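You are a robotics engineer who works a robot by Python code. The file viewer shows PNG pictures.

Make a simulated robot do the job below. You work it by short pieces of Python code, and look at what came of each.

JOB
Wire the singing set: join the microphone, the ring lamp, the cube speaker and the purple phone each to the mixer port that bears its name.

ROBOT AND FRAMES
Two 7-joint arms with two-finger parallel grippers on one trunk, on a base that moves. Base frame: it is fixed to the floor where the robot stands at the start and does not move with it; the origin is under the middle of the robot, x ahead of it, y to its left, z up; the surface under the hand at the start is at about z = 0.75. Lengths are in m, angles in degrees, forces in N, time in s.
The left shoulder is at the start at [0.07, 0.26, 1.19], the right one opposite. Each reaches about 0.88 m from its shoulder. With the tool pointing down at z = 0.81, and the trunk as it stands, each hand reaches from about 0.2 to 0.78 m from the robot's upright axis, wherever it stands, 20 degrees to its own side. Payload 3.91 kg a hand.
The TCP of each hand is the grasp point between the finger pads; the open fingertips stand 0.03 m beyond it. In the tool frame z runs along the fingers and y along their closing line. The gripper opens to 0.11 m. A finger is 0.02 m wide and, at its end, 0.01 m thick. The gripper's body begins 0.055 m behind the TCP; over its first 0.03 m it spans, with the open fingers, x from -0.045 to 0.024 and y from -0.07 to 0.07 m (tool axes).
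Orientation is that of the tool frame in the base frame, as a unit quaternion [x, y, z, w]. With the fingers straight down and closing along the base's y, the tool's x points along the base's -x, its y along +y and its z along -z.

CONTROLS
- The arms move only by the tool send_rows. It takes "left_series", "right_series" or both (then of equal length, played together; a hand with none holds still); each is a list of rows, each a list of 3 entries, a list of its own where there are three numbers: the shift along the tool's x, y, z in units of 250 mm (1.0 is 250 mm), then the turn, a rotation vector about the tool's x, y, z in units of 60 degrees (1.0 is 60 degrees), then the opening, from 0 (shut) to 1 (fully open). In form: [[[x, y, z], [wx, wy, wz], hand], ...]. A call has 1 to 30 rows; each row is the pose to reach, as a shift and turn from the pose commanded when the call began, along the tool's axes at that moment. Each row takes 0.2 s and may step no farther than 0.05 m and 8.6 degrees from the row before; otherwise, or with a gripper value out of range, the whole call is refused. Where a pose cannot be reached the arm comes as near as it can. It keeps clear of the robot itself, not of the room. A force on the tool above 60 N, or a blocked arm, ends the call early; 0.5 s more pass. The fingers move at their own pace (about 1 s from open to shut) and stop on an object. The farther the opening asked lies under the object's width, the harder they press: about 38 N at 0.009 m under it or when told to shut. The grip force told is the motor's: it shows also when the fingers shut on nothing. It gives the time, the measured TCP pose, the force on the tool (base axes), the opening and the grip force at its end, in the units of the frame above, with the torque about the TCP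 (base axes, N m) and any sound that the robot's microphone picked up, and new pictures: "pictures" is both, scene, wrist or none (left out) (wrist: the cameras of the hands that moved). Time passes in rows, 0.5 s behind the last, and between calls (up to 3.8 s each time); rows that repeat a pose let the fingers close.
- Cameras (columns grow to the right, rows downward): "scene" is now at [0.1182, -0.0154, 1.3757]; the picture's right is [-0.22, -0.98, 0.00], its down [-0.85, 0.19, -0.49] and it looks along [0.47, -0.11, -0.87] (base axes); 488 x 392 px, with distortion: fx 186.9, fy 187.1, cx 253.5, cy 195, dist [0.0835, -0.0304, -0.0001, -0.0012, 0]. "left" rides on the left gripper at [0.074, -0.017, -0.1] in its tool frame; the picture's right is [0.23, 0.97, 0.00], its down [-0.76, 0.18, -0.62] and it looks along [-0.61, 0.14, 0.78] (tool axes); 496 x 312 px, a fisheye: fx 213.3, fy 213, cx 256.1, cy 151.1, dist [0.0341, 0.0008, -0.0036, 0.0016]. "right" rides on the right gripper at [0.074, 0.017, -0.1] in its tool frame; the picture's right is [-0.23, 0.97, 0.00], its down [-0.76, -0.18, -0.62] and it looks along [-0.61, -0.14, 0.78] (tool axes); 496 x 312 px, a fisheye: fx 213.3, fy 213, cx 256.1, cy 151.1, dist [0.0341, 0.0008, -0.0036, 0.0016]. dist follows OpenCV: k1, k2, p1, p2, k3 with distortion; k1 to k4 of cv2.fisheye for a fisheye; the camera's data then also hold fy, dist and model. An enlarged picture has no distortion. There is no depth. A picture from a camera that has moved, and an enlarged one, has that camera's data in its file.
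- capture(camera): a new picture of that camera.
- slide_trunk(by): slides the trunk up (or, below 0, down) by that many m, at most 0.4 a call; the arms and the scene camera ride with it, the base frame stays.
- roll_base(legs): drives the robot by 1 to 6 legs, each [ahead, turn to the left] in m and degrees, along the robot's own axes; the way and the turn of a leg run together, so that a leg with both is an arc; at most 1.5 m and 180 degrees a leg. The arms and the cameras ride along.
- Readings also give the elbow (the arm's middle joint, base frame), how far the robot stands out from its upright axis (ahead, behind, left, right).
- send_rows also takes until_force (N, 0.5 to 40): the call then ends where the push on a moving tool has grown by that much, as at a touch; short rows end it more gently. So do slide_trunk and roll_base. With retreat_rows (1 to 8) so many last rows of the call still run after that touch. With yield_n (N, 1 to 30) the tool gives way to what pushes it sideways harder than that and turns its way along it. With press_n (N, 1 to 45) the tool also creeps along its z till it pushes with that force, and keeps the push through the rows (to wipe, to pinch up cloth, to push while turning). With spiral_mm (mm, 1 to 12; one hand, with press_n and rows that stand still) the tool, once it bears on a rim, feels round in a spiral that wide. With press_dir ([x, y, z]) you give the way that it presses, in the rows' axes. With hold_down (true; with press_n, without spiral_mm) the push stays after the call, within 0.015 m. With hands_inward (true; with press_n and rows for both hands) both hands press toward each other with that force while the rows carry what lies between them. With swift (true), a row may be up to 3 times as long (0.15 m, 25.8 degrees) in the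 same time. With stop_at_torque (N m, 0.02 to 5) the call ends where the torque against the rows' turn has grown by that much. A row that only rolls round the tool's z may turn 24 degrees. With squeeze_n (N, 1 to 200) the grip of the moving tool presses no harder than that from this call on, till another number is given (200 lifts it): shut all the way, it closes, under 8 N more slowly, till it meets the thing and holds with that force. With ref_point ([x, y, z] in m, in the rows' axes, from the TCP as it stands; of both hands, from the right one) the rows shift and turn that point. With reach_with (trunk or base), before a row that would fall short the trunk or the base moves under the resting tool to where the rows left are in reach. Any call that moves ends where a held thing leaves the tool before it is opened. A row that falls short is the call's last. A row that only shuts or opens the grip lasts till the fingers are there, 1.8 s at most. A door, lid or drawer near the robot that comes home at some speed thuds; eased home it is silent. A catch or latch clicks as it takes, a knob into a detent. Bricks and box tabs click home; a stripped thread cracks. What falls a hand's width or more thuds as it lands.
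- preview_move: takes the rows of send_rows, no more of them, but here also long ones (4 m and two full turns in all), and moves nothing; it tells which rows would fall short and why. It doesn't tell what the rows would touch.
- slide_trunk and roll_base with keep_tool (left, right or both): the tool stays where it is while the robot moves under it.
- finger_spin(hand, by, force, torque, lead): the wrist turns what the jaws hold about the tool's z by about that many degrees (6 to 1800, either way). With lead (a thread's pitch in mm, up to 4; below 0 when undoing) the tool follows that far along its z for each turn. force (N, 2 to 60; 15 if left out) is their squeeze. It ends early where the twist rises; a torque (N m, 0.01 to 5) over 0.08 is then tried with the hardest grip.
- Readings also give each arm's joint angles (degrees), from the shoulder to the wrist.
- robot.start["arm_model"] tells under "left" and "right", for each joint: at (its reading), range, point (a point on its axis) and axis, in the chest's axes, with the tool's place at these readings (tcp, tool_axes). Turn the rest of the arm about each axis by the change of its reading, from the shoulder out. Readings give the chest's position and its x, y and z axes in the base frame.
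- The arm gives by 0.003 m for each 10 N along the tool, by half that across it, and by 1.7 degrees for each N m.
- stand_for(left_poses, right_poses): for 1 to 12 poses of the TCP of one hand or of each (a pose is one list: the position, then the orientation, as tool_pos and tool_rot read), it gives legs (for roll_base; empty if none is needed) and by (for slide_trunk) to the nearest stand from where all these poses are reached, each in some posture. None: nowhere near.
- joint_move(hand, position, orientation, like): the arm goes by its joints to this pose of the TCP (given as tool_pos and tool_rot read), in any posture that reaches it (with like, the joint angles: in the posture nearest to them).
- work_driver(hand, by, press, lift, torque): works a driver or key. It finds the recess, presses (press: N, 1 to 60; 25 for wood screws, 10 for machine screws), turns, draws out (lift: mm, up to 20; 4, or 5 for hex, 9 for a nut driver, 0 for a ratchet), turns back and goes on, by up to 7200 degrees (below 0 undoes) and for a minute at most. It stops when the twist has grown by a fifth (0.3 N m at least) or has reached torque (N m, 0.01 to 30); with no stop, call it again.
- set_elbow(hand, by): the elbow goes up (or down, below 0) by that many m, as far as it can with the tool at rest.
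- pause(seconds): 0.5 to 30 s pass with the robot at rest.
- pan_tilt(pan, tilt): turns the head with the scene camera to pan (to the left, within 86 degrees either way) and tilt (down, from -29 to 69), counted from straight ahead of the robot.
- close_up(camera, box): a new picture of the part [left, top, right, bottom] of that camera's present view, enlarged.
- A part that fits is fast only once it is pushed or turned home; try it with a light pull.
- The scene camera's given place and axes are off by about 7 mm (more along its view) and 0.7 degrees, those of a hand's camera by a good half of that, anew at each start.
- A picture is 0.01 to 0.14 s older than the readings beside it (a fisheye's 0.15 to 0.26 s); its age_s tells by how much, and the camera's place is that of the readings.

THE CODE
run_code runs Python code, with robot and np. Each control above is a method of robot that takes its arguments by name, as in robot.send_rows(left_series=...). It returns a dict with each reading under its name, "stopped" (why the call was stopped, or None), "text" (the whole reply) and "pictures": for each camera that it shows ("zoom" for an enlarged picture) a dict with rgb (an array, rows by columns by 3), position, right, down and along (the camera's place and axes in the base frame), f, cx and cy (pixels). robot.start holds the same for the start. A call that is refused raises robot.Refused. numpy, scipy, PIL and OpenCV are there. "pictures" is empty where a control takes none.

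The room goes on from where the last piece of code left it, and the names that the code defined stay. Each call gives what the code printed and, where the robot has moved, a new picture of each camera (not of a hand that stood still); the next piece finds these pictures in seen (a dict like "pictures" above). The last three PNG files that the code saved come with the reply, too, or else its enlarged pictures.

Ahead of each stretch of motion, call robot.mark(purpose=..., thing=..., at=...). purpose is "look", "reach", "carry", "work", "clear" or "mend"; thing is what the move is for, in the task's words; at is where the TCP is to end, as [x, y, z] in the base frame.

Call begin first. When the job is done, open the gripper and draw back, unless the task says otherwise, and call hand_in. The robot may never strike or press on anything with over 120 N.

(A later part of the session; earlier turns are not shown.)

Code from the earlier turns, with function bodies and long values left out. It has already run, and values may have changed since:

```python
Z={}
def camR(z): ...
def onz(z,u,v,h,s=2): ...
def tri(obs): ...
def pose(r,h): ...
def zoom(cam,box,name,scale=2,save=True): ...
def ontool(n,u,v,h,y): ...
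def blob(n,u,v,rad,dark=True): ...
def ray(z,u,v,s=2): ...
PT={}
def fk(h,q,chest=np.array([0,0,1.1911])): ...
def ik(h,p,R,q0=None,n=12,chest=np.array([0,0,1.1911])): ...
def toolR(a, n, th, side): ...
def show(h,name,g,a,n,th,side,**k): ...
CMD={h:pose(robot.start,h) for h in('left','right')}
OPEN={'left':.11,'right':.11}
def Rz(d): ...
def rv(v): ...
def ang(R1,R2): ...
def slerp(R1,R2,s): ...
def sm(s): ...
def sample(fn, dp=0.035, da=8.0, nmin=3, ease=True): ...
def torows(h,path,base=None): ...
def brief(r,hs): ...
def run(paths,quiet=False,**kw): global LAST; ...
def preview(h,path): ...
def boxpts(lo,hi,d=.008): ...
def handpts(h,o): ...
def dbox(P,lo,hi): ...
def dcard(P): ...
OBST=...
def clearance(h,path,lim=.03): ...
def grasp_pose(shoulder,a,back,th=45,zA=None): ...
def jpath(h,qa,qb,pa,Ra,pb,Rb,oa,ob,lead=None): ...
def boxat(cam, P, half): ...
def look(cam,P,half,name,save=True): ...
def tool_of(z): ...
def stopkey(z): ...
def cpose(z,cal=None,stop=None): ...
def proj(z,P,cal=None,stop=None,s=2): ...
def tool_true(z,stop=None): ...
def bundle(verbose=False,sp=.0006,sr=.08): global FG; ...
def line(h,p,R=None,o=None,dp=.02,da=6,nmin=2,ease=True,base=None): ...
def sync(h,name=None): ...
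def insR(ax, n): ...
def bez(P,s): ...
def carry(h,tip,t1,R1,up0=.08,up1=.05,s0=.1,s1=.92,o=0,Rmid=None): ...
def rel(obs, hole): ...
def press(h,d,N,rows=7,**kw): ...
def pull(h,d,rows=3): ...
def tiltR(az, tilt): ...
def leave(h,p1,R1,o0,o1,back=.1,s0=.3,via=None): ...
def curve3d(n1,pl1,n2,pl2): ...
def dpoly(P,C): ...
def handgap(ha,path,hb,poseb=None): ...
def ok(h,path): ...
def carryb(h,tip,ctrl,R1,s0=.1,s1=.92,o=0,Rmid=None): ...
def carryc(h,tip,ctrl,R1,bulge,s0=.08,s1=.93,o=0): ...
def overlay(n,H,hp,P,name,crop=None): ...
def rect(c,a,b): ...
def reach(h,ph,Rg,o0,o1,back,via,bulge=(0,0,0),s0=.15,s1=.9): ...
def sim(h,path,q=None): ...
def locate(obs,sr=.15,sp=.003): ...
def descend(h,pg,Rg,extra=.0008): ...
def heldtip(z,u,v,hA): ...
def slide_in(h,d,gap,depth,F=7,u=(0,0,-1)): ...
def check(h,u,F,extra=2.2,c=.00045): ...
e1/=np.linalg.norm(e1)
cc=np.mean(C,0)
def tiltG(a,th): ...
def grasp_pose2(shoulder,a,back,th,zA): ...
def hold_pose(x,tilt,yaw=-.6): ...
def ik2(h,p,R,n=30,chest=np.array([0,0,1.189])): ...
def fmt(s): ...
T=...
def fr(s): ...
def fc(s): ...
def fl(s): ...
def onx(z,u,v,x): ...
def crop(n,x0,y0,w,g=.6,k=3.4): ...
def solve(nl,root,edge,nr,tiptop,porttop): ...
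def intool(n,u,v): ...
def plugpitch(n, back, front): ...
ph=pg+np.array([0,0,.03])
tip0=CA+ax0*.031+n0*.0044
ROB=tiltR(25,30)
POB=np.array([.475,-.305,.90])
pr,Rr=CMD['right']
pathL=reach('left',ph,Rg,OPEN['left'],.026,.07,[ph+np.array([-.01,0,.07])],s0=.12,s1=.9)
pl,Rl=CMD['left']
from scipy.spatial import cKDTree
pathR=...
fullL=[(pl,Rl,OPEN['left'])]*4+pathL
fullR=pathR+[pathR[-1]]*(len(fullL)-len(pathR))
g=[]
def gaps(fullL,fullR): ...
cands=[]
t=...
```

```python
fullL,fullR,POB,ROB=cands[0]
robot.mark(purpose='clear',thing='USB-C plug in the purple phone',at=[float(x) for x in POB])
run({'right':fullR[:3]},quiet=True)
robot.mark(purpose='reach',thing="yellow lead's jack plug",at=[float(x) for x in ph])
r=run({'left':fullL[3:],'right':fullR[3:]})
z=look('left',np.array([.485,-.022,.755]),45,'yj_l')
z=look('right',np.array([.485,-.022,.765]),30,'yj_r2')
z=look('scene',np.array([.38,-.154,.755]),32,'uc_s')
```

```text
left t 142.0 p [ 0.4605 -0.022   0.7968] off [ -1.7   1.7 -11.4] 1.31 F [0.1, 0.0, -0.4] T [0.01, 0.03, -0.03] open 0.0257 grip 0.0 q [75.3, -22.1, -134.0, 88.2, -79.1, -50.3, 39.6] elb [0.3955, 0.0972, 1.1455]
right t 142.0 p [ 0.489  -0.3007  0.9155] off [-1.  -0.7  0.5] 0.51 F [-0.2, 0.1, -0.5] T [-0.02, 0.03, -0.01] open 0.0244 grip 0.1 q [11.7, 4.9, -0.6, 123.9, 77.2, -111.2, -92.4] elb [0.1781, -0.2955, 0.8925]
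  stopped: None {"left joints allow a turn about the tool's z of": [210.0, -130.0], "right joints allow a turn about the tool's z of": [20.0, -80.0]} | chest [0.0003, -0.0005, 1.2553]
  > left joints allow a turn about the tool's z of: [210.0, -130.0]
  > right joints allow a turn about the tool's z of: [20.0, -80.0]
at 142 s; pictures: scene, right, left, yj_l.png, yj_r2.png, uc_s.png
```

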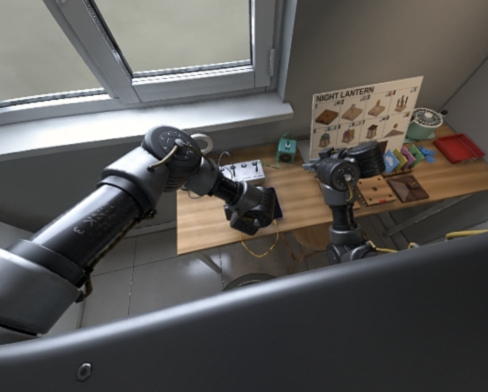

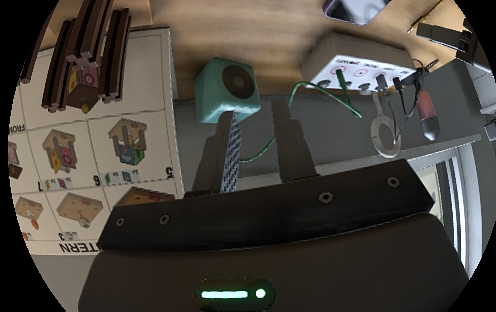

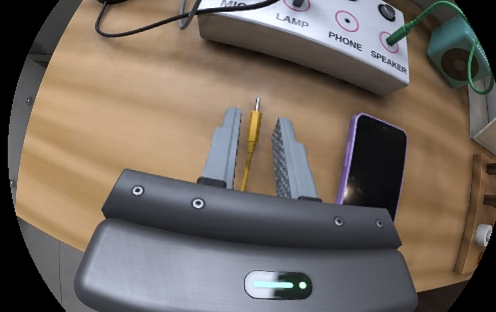

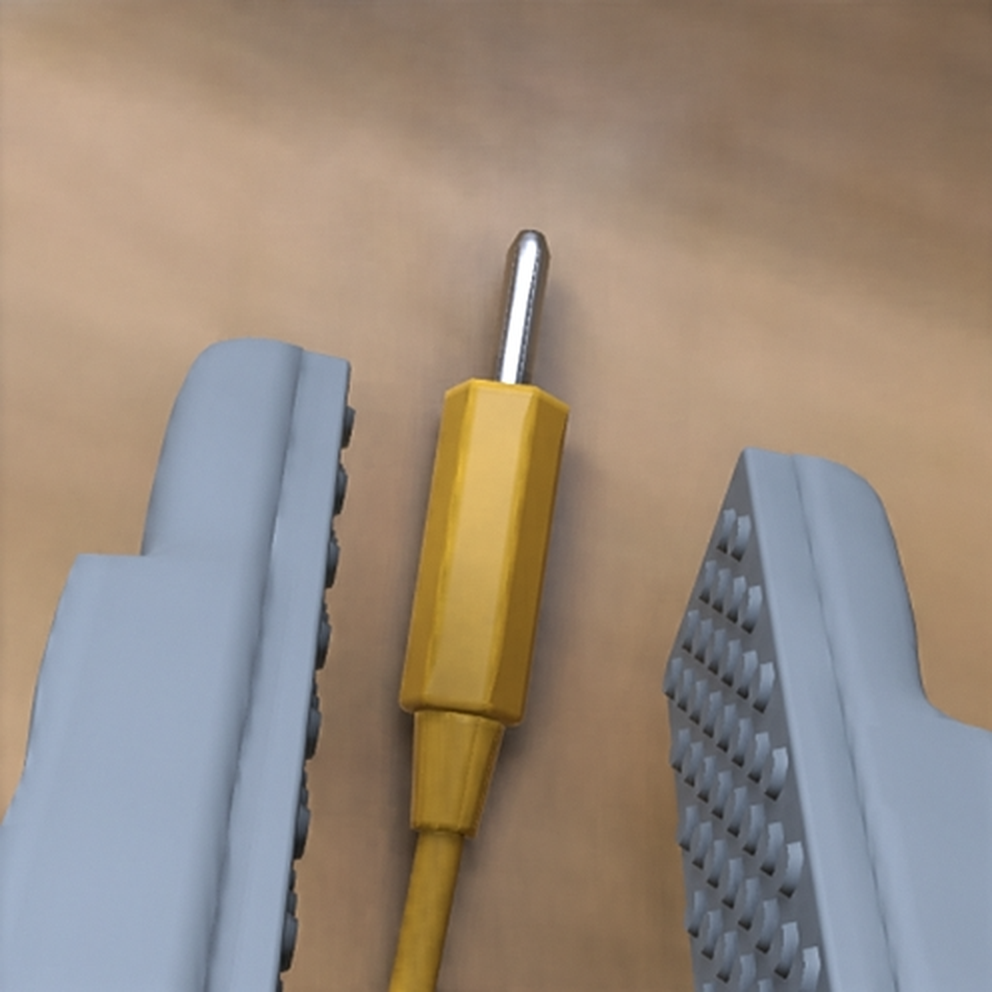

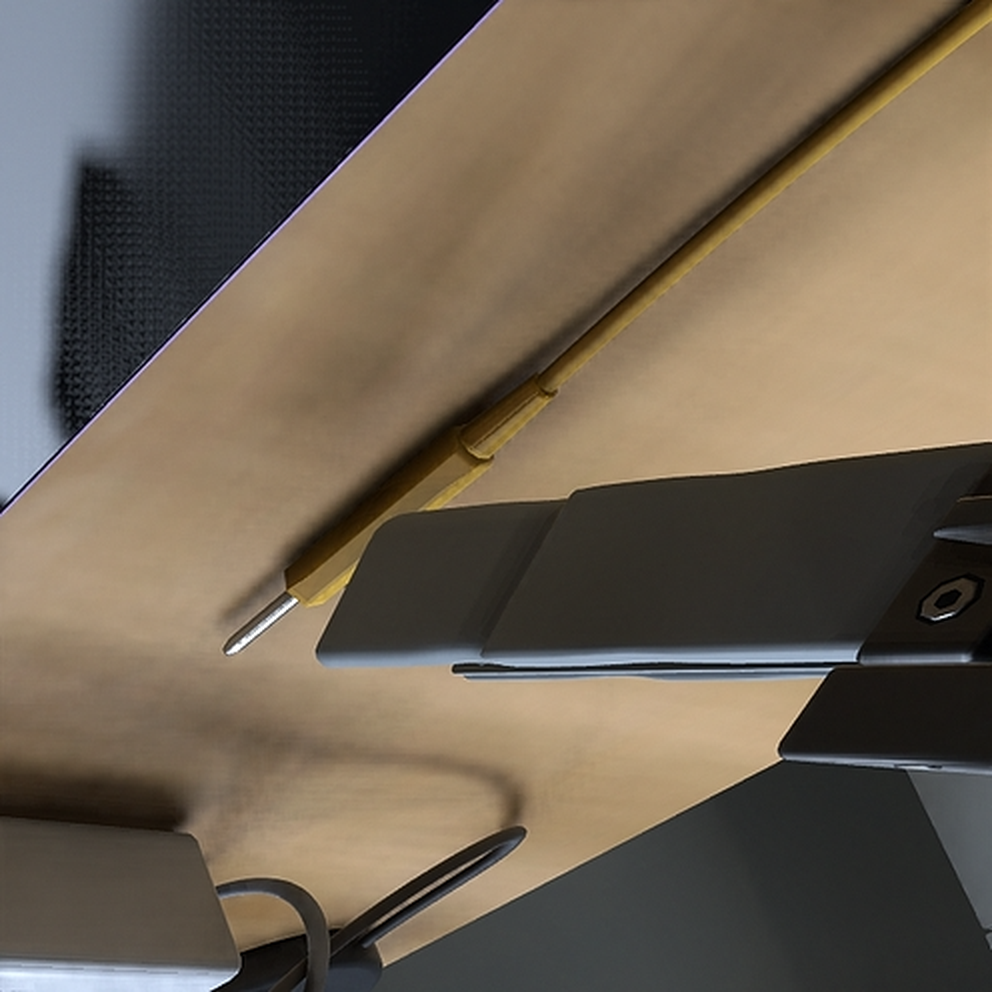

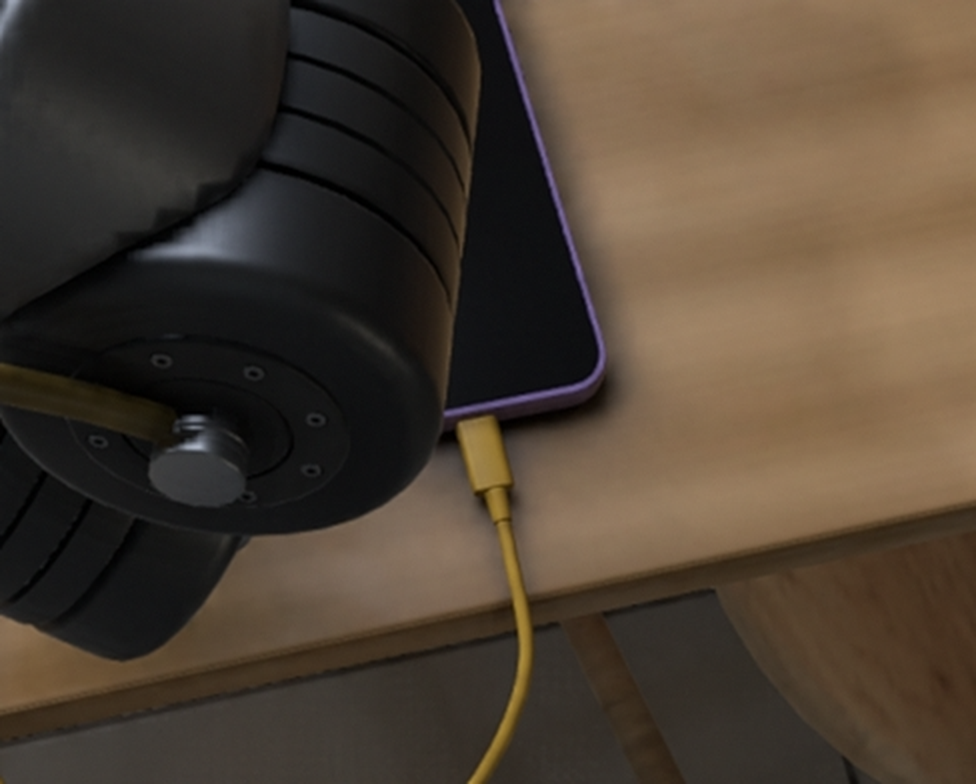

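```python
z=look('left',PT['phone'],30,'ph_l')
z=look('right',PT['phone'],25,'ph_r')
print(proj(Z['ph_l'],PT['phone']),proj(Z['ph_r'],PT['phone']))
print('left',onz(Z['yj_l'],531,233,.7545),onz(Z['yj_l'],442,829,.7545))
print(tri([('yj_l',531,233),('yj_r2',226,653)]),tri([('yj_l',442,829),('yj_r2',546,385)]))
```

```text
[448.1623 451.1333] [444.2526 542.1059]
left [ 0.5081 -0.0196  0.7545] [ 0.4597 -0.0234  0.7545]
(array([ 0.5084, -0.0196,  0.7545]), [np.float64(0.3), np.float64(0.3)]) (array([ 0.4598, -0.0235,  0.7545]), [np.float64(0.1), np.float64(0.1)])
at 142 s; pictures: ph_l.png, ph_r.png
```

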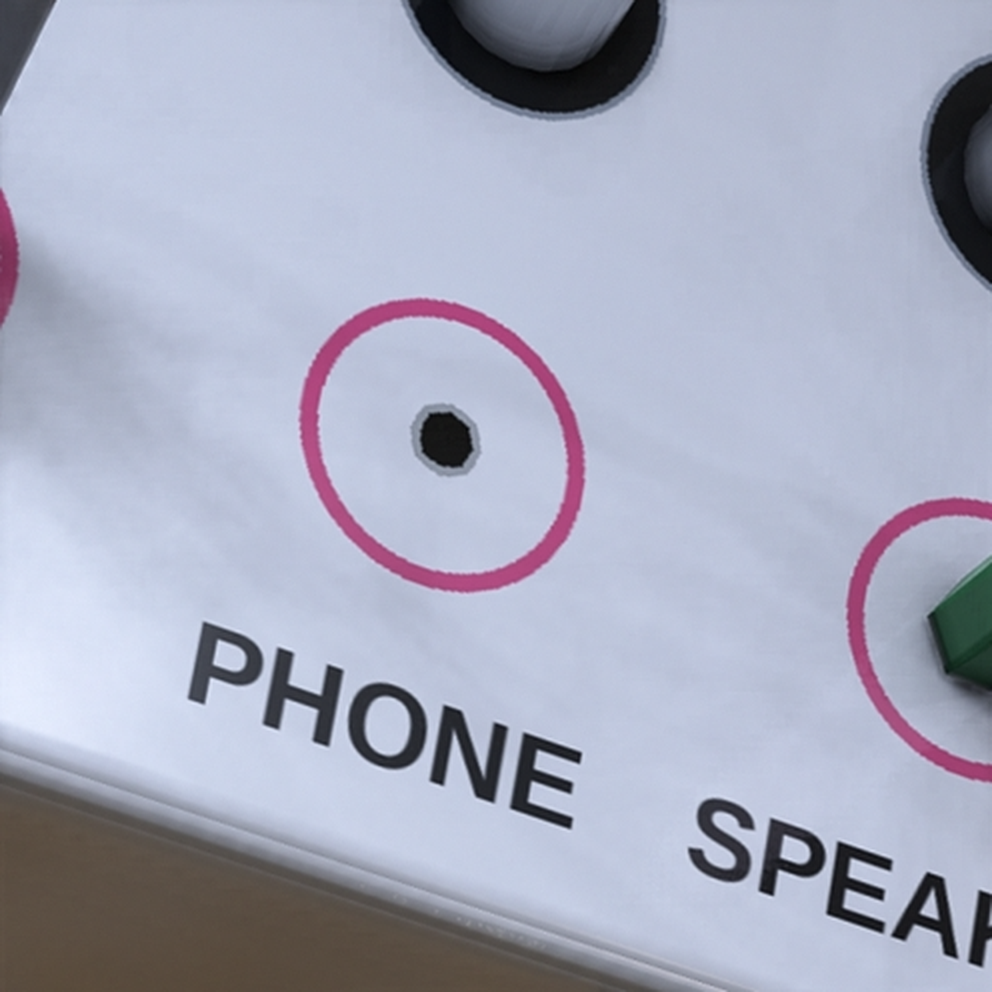

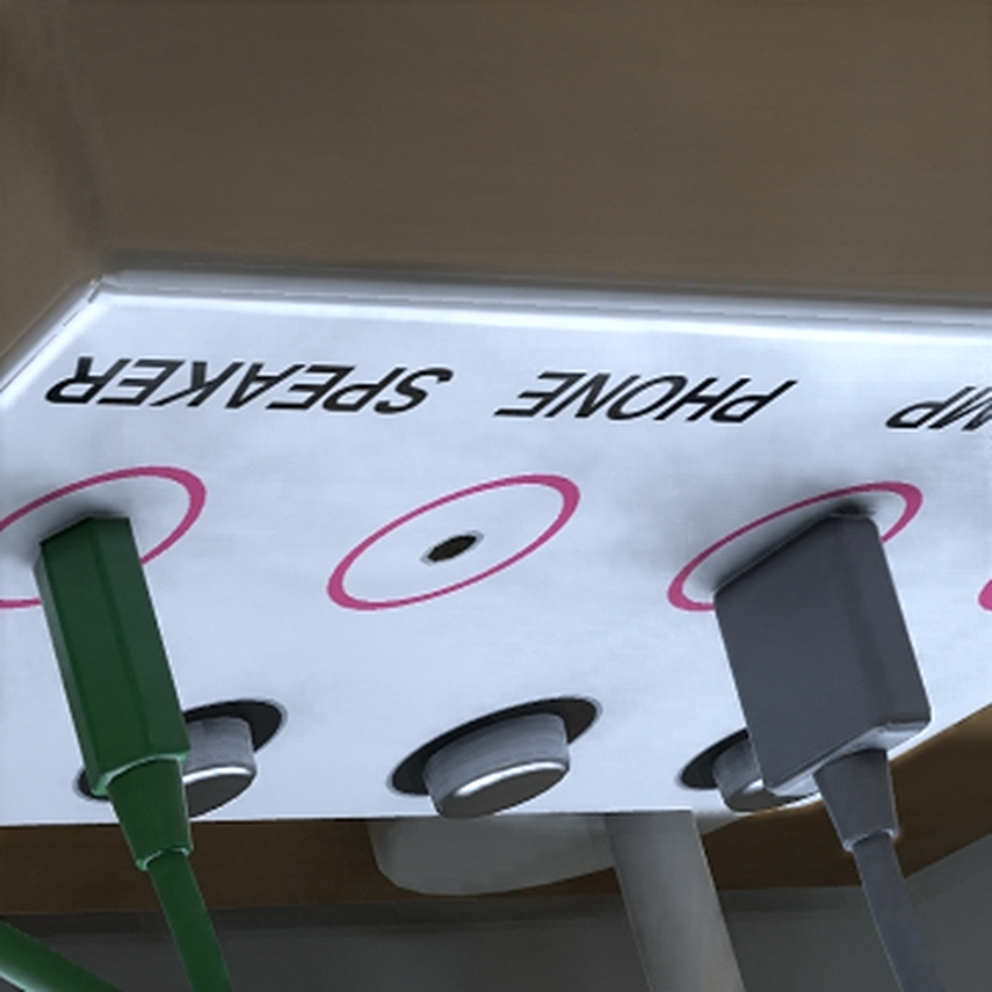

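```python
bl=blob('ph_l',446,440,60);br=blob('ph_r',452,548,45);print(bl,br,tri([bl,br]))
locate([(bl[0],bl[1],bl[2],PT['phone'])]);locate([(br[0],br[1],br[2],PT['phone'])])
t,e=tri([('yj_l',531,233),('yj_r2',226,653)]);b,e2=tri([('yj_l',442,829),('yj_r2',546,385)]);print(t,e,b,e2)
t2=onz(Z['yj_l'],531,233,.7545);b2=onz(Z['yj_l'],442,829,.7545);print(t2,b2,np.linalg.norm(t2-b2))
print(sync('left','yj_l'))
aJ=t2-b2;aJ[2]=0;aJ/=np.linalg.norm(aJ);shJ=t2-aJ*.0138
pg,Rg=grasp_pose(shJ,aJ,.0172,45,zA=.7502);print(pg,pg-CMD['left'][0],ang(Rg,CMD['left'][1]))
```

```text
('ph_l', np.float64(445.44), np.float64(439.34)) ('ph_r', np.float64(453.58), np.float64(552.59)) (array([ 0.5907, -0.0762,  0.7941]), [np.float64(0.2), np.float64(0.2)])
stop offset mm [-0.53 -0.54 -0.3 ] [-0.    0.   -0.01] res mm [0.   0.01]
stop offset mm [ 0.06 -0.7  -1.15] [-0.02  0.01 -0.01] res mm [-0.01 -0.01]
[ 0.5084 -0.0203  0.7531] [np.float64(0.4), np.float64(0.4)] [ 0.4597 -0.0242  0.7532] [np.float64(0.4), np.float64(0.4)]
[ 0.5074 -0.0201  0.7545] [ 0.4592 -0.024   0.7545] 0.048408050394682975
(array([ 0.4584, -0.0238,  0.7953]), array([[ 0.7181,  0.0553,  0.6937],
       [ 0.0291, -0.9983,  0.0495],
       [ 0.6953, -0.0153, -0.7186]]))
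[ 0.4621 -0.0237  0.7782] [ 0.0037  0.0001 -0.0171] 1.915269291681085
at 142 s; pictures: none, as the robot has not moved
```

```python
robot.mark(purpose='reach',thing="yellow lead's jack plug",at=[float(x) for x in pg])
r=descend('left',pg,Rg,extra=.002)
z=zoom('left',[210,85,300,175],'yj_g')
z=look('right',np.array([.485,-.022,.758]),22,'yj_gr')
```

```text
left t 144.4 p [ 0.4639 -0.0234  0.7777] off [0. 0. 0.] 0.0 F [-0.1, 0.3, 1.4] T [0.01, -0.02, 0.0] open 0.0257 grip 0.0 q [69.2, -18.2, -128.3, 83.0, -80.0, -57.2, 32.8] elb [0.3949, 0.1175, 1.1134]
  stopped: stopped in row 7 (left hand): the force on the tool changed by as much as was asked; the commanded pose now lies on the row's line, as far along as the tool got {"left joints allow a turn about the tool's z of": [210.0, -140.0], 'stopped in row 7 (left hand)': "the force on the tool changed by as much as was asked; the commanded pose now lies on the row's line, as far along as the tool got"} | chest [0.0002, -0.0004, 1.2558]
  > left joints allow a turn about the tool's z of: [210.0, -140.0]
at 144 s; pictures: scene, left, yj_g.png, yj_gr.png
```

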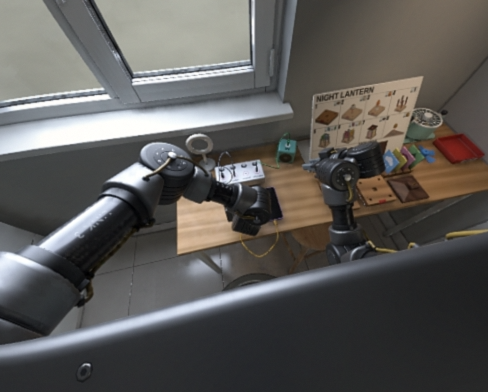

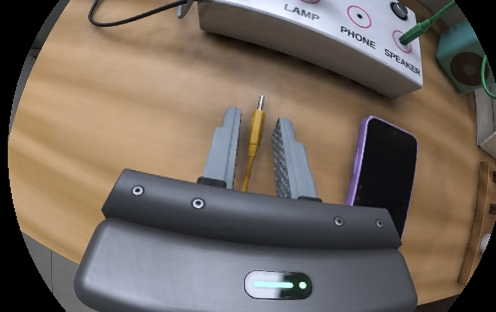

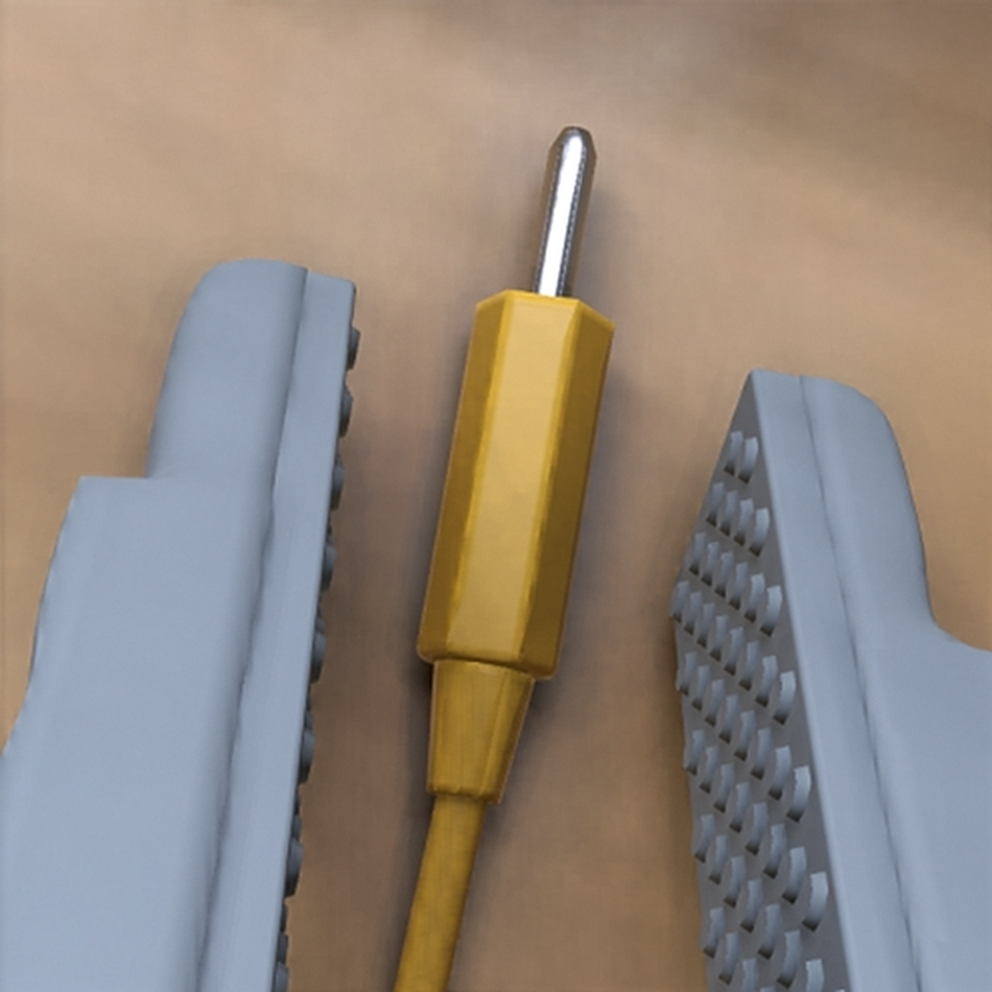

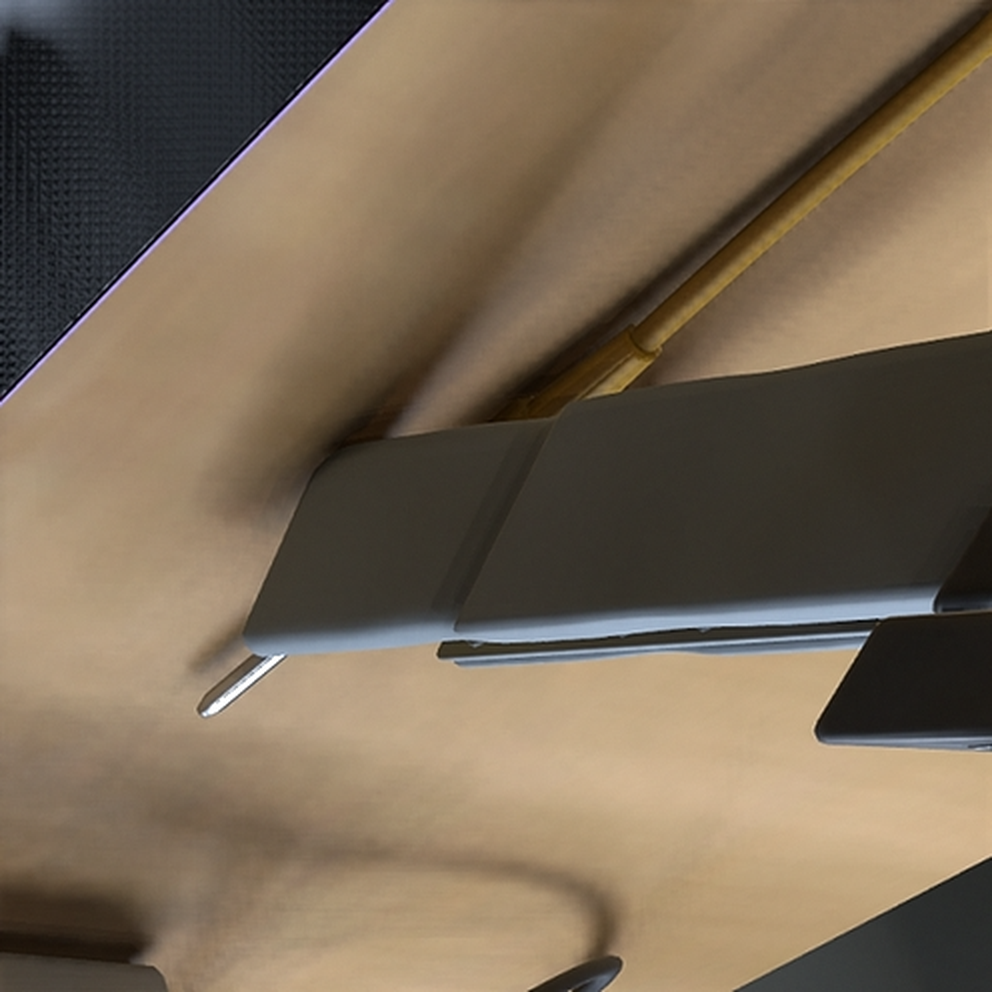

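```python
tp,ax=heldtip(Z['yj_g'],575,130,.0044);print('before',np.round(tp*1000,1),np.round(tip0*1000,1),ax)
p,R=CMD['left']
r=run({'left':[(p,R,0)]})
z=zoom('left',[210,85,300,175],'yj_h')
z=look('right',np.array([.485,-.022,.758]),22,'yj_hr')
```

```text
before [15.6  0.2 48.9] [15.4  0.  48.8] [0.7095 0.     0.7047]
left t 145.2 p [ 0.4636 -0.0233  0.7777] off [ 1.5  0.4 -0.5] 0.23 F [-0.2, -0.9, 1.5] T [0.05, -0.03, 0.0] open 0.0081 grip 38.1 q [69.1, -18.2, -128.3, 83.1, -80.1, -57.2, 32.9] elb [0.3949, 0.1175, 1.1134]
  stopped: None {'left_mean force': [0.06, -0.03, 0.58], 'right_mean force': [-0.08, 0.04, 0.24], "left joints allow a turn about the tool's z of": [210.0, -140.0]} | chest [0.0002, -0.0004, 1.2558]
  > left_mean force: [0.06, -0.03, 0.58]
  > right_mean force: [-0.08, 0.04, 0.24]
  > left joints allow a turn about the tool's z of: [210.0, -140.0]
at 145 s; pictures: scene, left, yj_h.png, yj_hr.png
```

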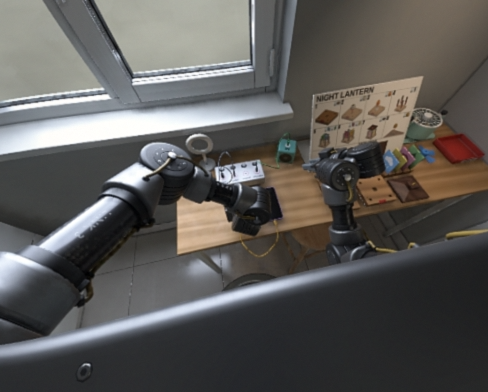

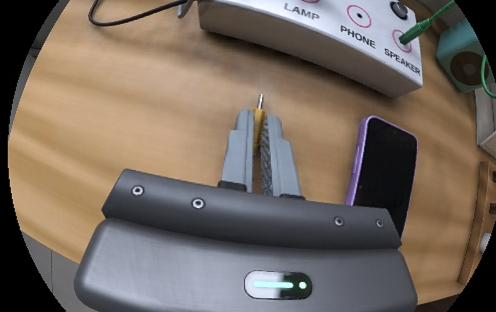

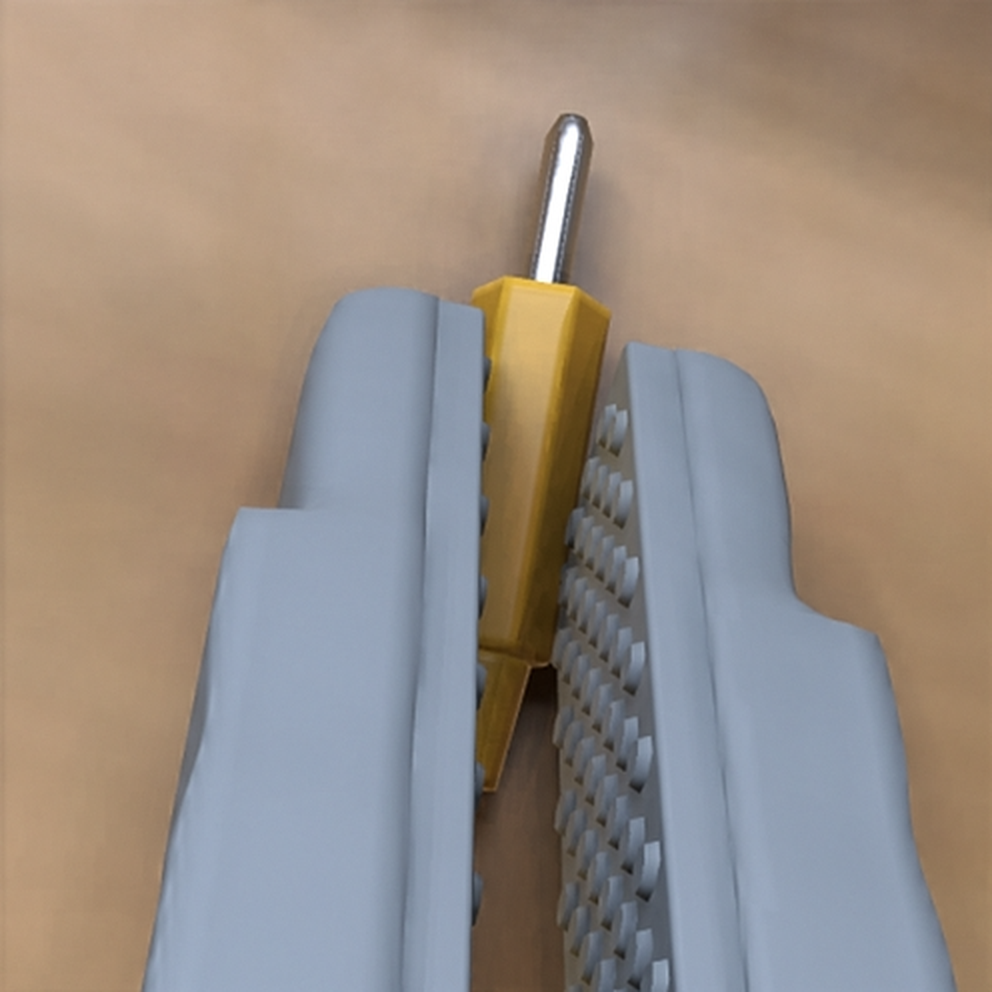

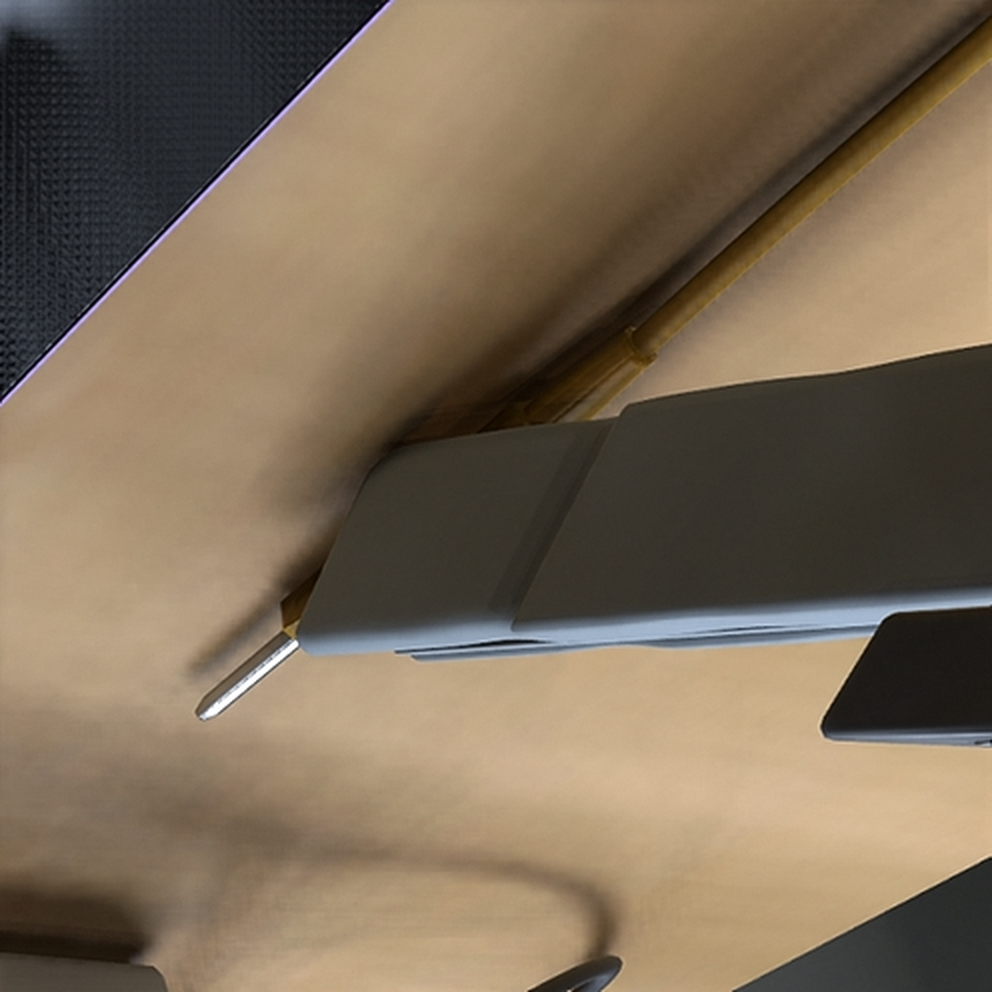

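```python
tipJ,axJ=heldtip(Z['yj_h'],572,117,.0047);print(np.round(tipJ*1000,1),axJ)
H=PT['phone'];UCB=np.array([.347,-.154,.755])
naz=178;n=np.array([np.cos(np.radians(naz)),np.sin(np.radians(naz))]);R1=insR(axJ,n)
p0,R0=CMD['left'];t0=p0+R0@tipJ
for bulge in [(0,0,0),(0,12,0)]:
    pc=carryc('left',tipJ,[t0+[0,0,.085],H+[-.045,.005,.075],H+[0,0,.05],H+[0,0,.007]],R1,bulge)
    print(bulge,len(pc),ok('left',pc));clearance('left',pc[4:],.025);handgap('left',pc,'right')
    T=np.array([p+R@tipJ for p,R,o in pc]);B=np.array([p+R@(tipJ-axJ*.048) for p,R,o in pc])
    print('lead span max',np.linalg.norm(B-UCB,axis=1).max(),'mid a',np.round(pc[len(pc)//2][1]@axJ,2))
    print({k:round(float(f(T[3:-3]).min()),3) for k,f in OBST.items() if f(T[3:-3]).min()<.04})
print(np.round(T[::3],3))
```

```text
[16.4 -0.2 49.2] [0.7097 0.     0.7045]
(0, 0, 0) 27 every row is in reach
Traceback (most recent call last):
  File "code125", line 7, in <module>
    print(bulge,len(pc),ok('left',pc));clearance('left',pc[4:],.025);handgap('left',pc,'right')
                                       ~~~~~~~~~^^^^^^^^^^^^^^^^^^^^
  File "code13", line 80, in clearance
    d=f(W).min()
      ~^^^
  File "code68", line 4, in <lambda>
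    OBST['spk']=lambda P:dbox(np.c_[(P-cc)@e1,(P-cc)@e2,P[:,2]],[-.036,-.036,.74],[.036,.036,.829])
                                              ~~~~~~^~~
ValueError: matmul: Input operand 1 has a mismatch in its core dimension 0, with gufunc signature (n?,k),(k,m?)->(n?,m?) (size 2 is different from 3)
at 145 s; pictures: scene
```

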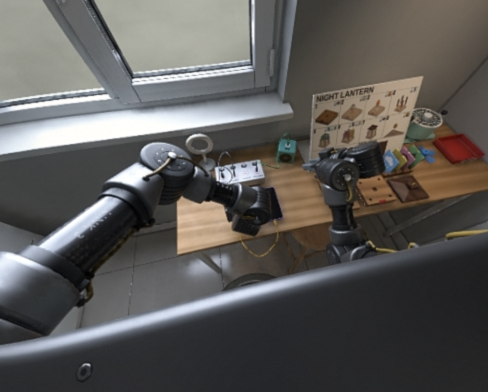

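```python
e2=np.cross([0,0,1.],e1);print(e1,e2,cc)
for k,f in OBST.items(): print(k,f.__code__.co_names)
for bulge in [(0,0,0),(0,12,0)]:
    pc=carryc('left',tipJ,[t0+[0,0,.085],H+[-.045,.005,.075],H+[0,0,.05],H+[0,0,.007]],R1,bulge)
    print(bulge,len(pc),ok('left',pc));clearance('left',pc[4:],.025);handgap('left',pc,'right')
    T=np.array([p+R@tipJ for p,R,o in pc]);B=np.array([p+R@(tipJ-axJ*.048) for p,R,o in pc])
    print('lead span max',np.linalg.norm(B-UCB,axis=1).max(),'mid a',np.round(pc[len(pc)//2][1]@axJ,2))
    print({k:round(float(f(T[3:-3]).min()),3) for k,f in OBST.items() if f(T[3:-3]).min()<.04})
print(np.round(T[::3],3))
```

```text
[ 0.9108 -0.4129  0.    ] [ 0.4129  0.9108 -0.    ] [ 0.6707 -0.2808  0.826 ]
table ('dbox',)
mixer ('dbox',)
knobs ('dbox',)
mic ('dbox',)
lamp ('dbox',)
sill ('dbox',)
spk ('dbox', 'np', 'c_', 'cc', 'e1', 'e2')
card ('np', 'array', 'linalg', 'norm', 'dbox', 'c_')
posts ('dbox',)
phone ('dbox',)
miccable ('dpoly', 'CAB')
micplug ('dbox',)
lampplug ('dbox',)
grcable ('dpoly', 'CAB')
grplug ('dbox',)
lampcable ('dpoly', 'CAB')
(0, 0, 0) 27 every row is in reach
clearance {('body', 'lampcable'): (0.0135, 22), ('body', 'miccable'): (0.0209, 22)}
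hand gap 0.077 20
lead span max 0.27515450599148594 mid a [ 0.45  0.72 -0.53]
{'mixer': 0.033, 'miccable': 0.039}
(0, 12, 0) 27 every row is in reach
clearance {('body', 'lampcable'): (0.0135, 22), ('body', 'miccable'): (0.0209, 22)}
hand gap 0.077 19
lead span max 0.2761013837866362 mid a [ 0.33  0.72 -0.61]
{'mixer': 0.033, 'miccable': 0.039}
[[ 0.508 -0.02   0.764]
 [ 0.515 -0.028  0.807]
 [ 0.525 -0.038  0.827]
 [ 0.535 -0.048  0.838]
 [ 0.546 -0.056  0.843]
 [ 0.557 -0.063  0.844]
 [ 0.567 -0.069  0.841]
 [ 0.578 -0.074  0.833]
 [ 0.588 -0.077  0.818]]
at 145 s; pictures: scene
```

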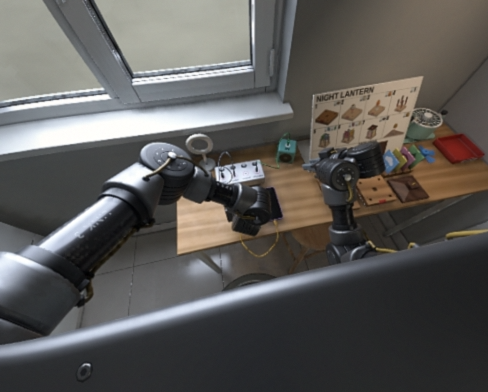

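```python
pc=carryc('left',tipJ,[t0+[0,0,.085],H+[-.045,.005,.075],H+[0,0,.05],H+[0,0,.007]],R1,(0,0,0))
robot.mark(purpose='carry',thing="yellow lead's jack plug to the mixer's PHONE port",at=[float(x) for x in pc[-1][0]])
r=run({'left':pc})
z=look('left',H+[0,0,.008],28,'in_l')
z=look('right',H+[0,0,.012],18,'in_r')
```

```text
left t 151.0 p [ 0.5692 -0.0744  0.8469] off [1.8 1.7 0.6] 0.22 F [0.2, -0.5, -0.5] T [0.02, 0.01, -0.03] open 0.0081 grip 37.9 q [62.8, -5.5, -93.1, 75.0, -56.3, -68.7, 146.7] elb [0.4008, 0.193, 1.085]
  stopped: None {"left joints allow a turn about the tool's z of": [360.0, -160.0]} | chest [0.0012, -0.0002, 1.2566]
  > left joints allow a turn about the tool's z of: [360.0, -160.0]
at 151 s; pictures: scene, left, in_l.png, in_r.png
```

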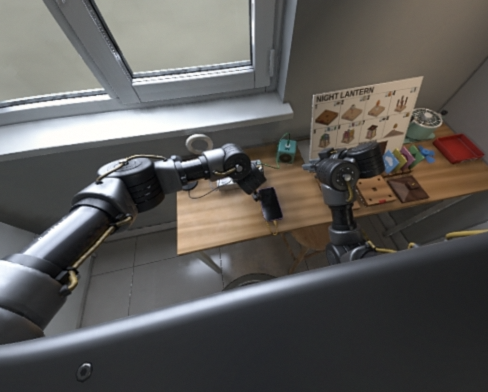

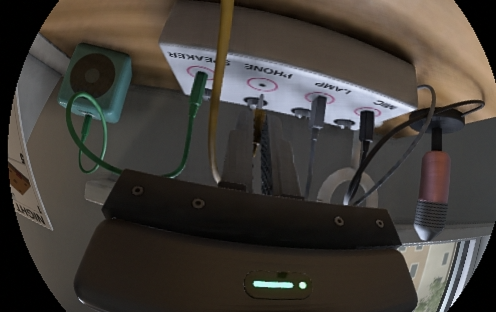

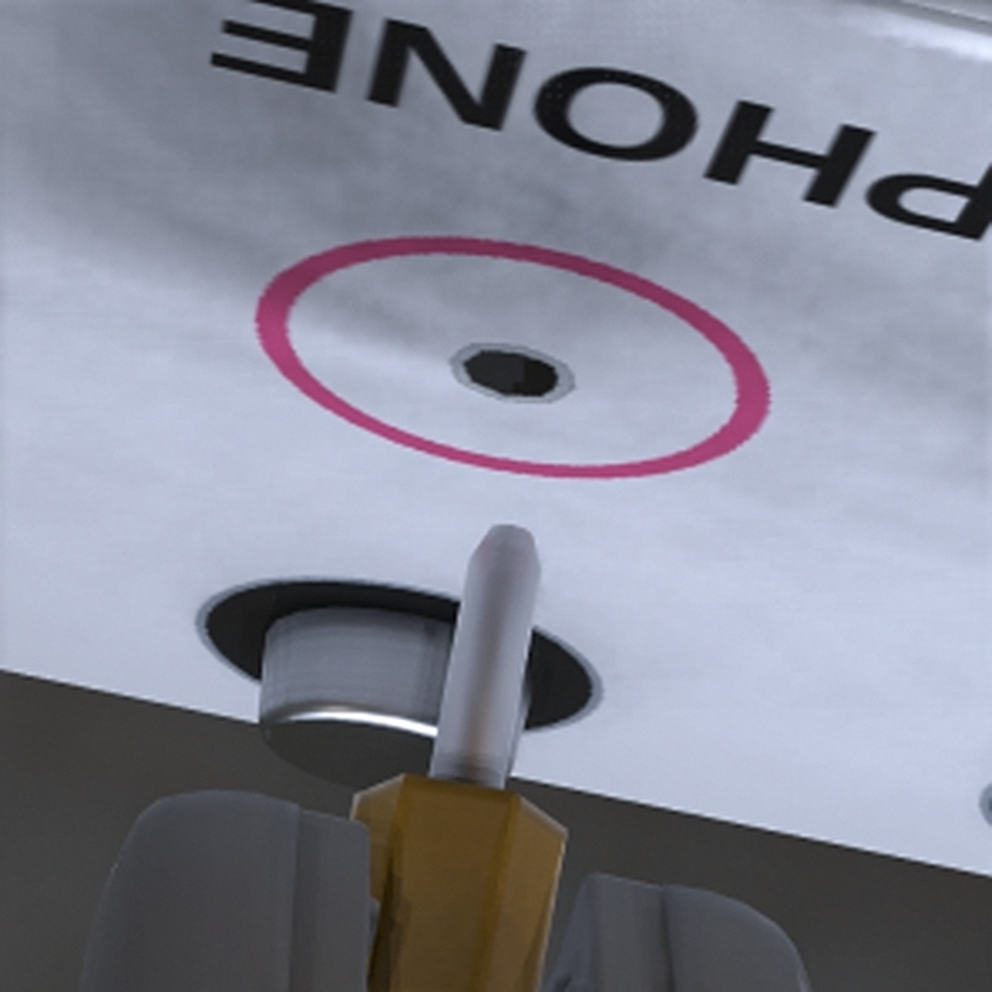

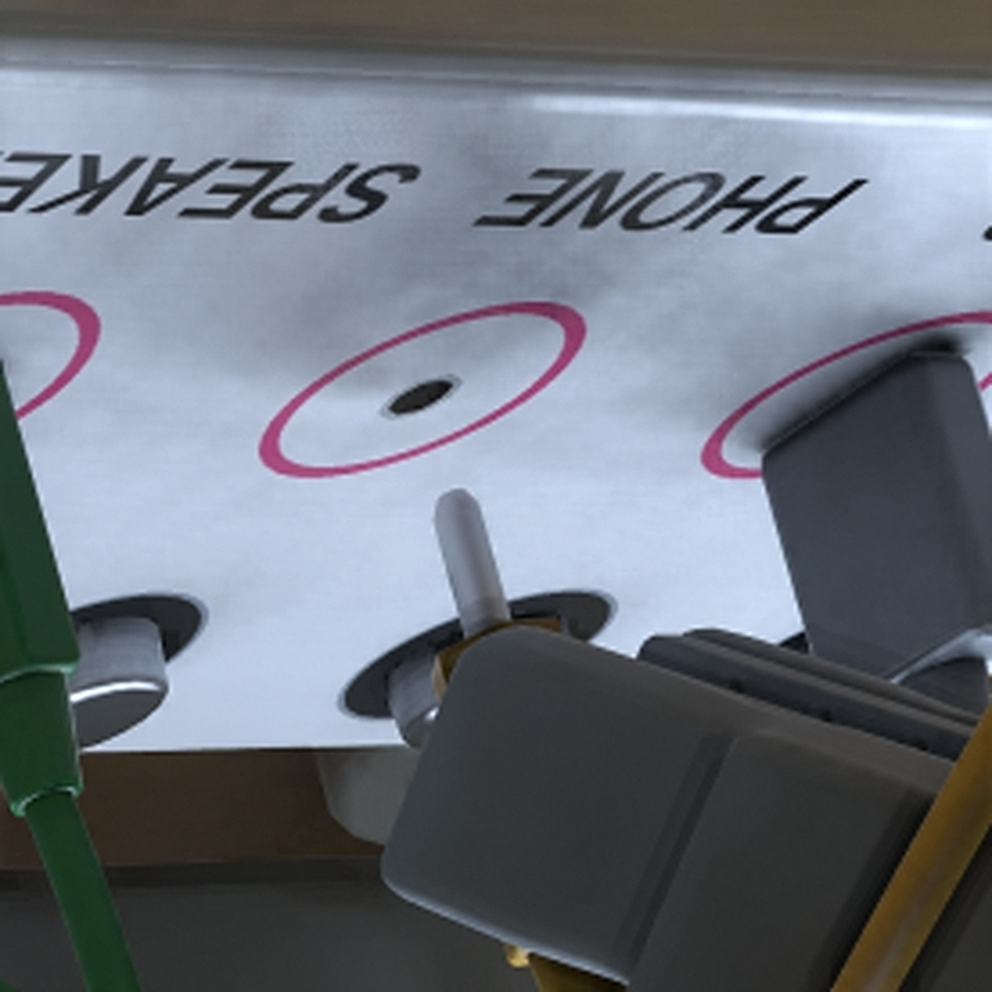

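```python
bl=blob('in_l',511,372,70);br=blob('in_r',421,397,50);print(bl,br)
P1=rel([('in_l',(511,372),(511,533)),('in_r',(421,397),(452,494))],H)
P2=rel([('in_l',(511,372),(468,772)),('in_r',(421,397),(488,625))],H)
d=P1-P2;print('axis',d/np.linalg.norm(d),np.linalg.norm(d))
z=zoom('scene',[215,160,315,240],'lead_s')
```

```text
('in_l', np.float64(511.15), np.float64(372.32)) ('in_r', np.float64(421.76), np.float64(398.04))
in_l hole off px [ 10.6 -16.2]
in_r hole off px [ 2.6 -4.3]
rel mm [0.8  1.44 7.77] [np.float64(0.4), np.float64(0.4)]
in_l hole off px [ 10.6 -16.2]
in_r hole off px [ 2.6 -4.3]
rel mm [ 0.89  1.41 19.45] [np.float64(0.5), np.float64(0.5)]
axis [-0.0079  0.0021 -1.    ] 0.011683909914806877
at 151 s; pictures: lead_s.png
```

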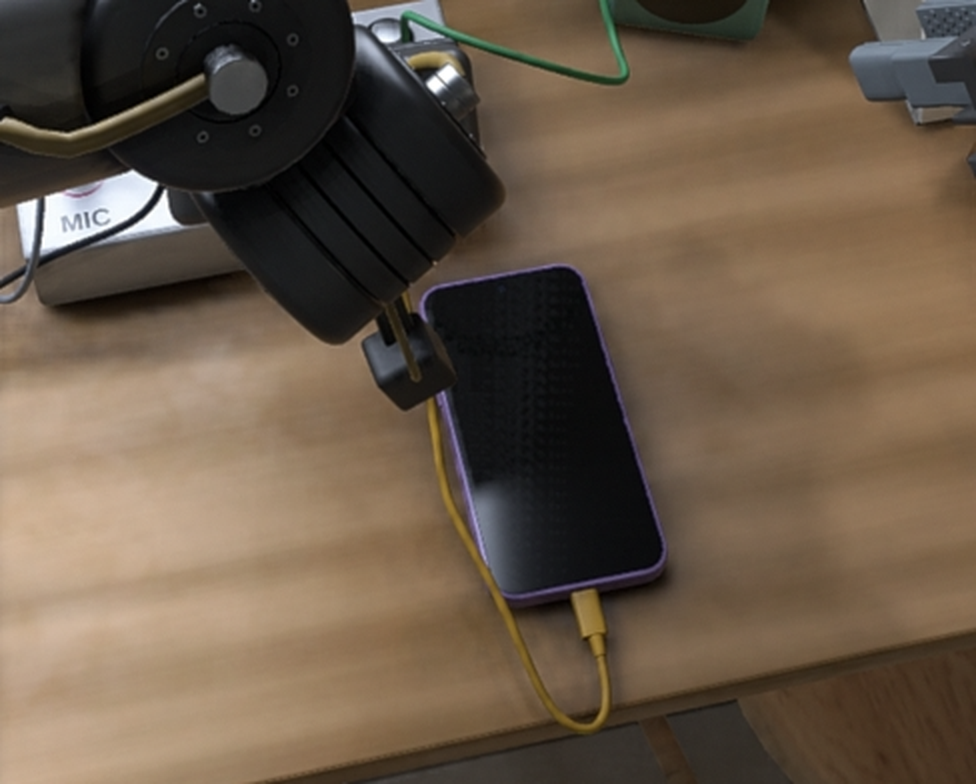

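```python
p,R=CMD['left']
robot.mark(purpose='work',thing="yellow lead's jack plug into the mixer's PHONE port",at=[float(x) for x in p+np.array([-.0008,-.0014,-.0215])])
r=slide_in('left',[-.0008,-.0014,0],.0078,.015,F=7)
print(np.round((CMD['left'][0]-p)*1000,1))
z=look('left',H+[0,0,.008],28,'in_l2')
z=look('right',H+[0,0,.012],18,'in_r2')
```

```text
left t 152.9 p [ 0.5671 -0.0756  0.8379] off [0. 0. 0.] 0.0 F [-2.0, 2.3, -0.9] T [0.09, 0.1, 0.09] open 0.0081 grip 37.9 q [62.5, -5.9, -94.5, 73.7, -54.1, -67.9, 145.5] elb [0.3984, 0.1894, 1.085]
  stopped: stopped in row 7 (left hand): the force on the tool changed by as much as was asked; the commanded pose now lies on the row's line, as far along as the tool got {"left joints allow a turn about the tool's z of": [360.0, -150.0], 'stopped in row 7 (left hand)': "the force on the tool changed by as much as was asked; the commanded pose now lies on the row's line, as far along as the tool got"} | chest [0.0002, 0.0, 1.2568]
  > left joints allow a turn about the tool's z of: [360.0, -150.0]
[-0.3  0.5 -8.4]
at 153 s; pictures: scene, left, in_l2.png, in_r2.png
```

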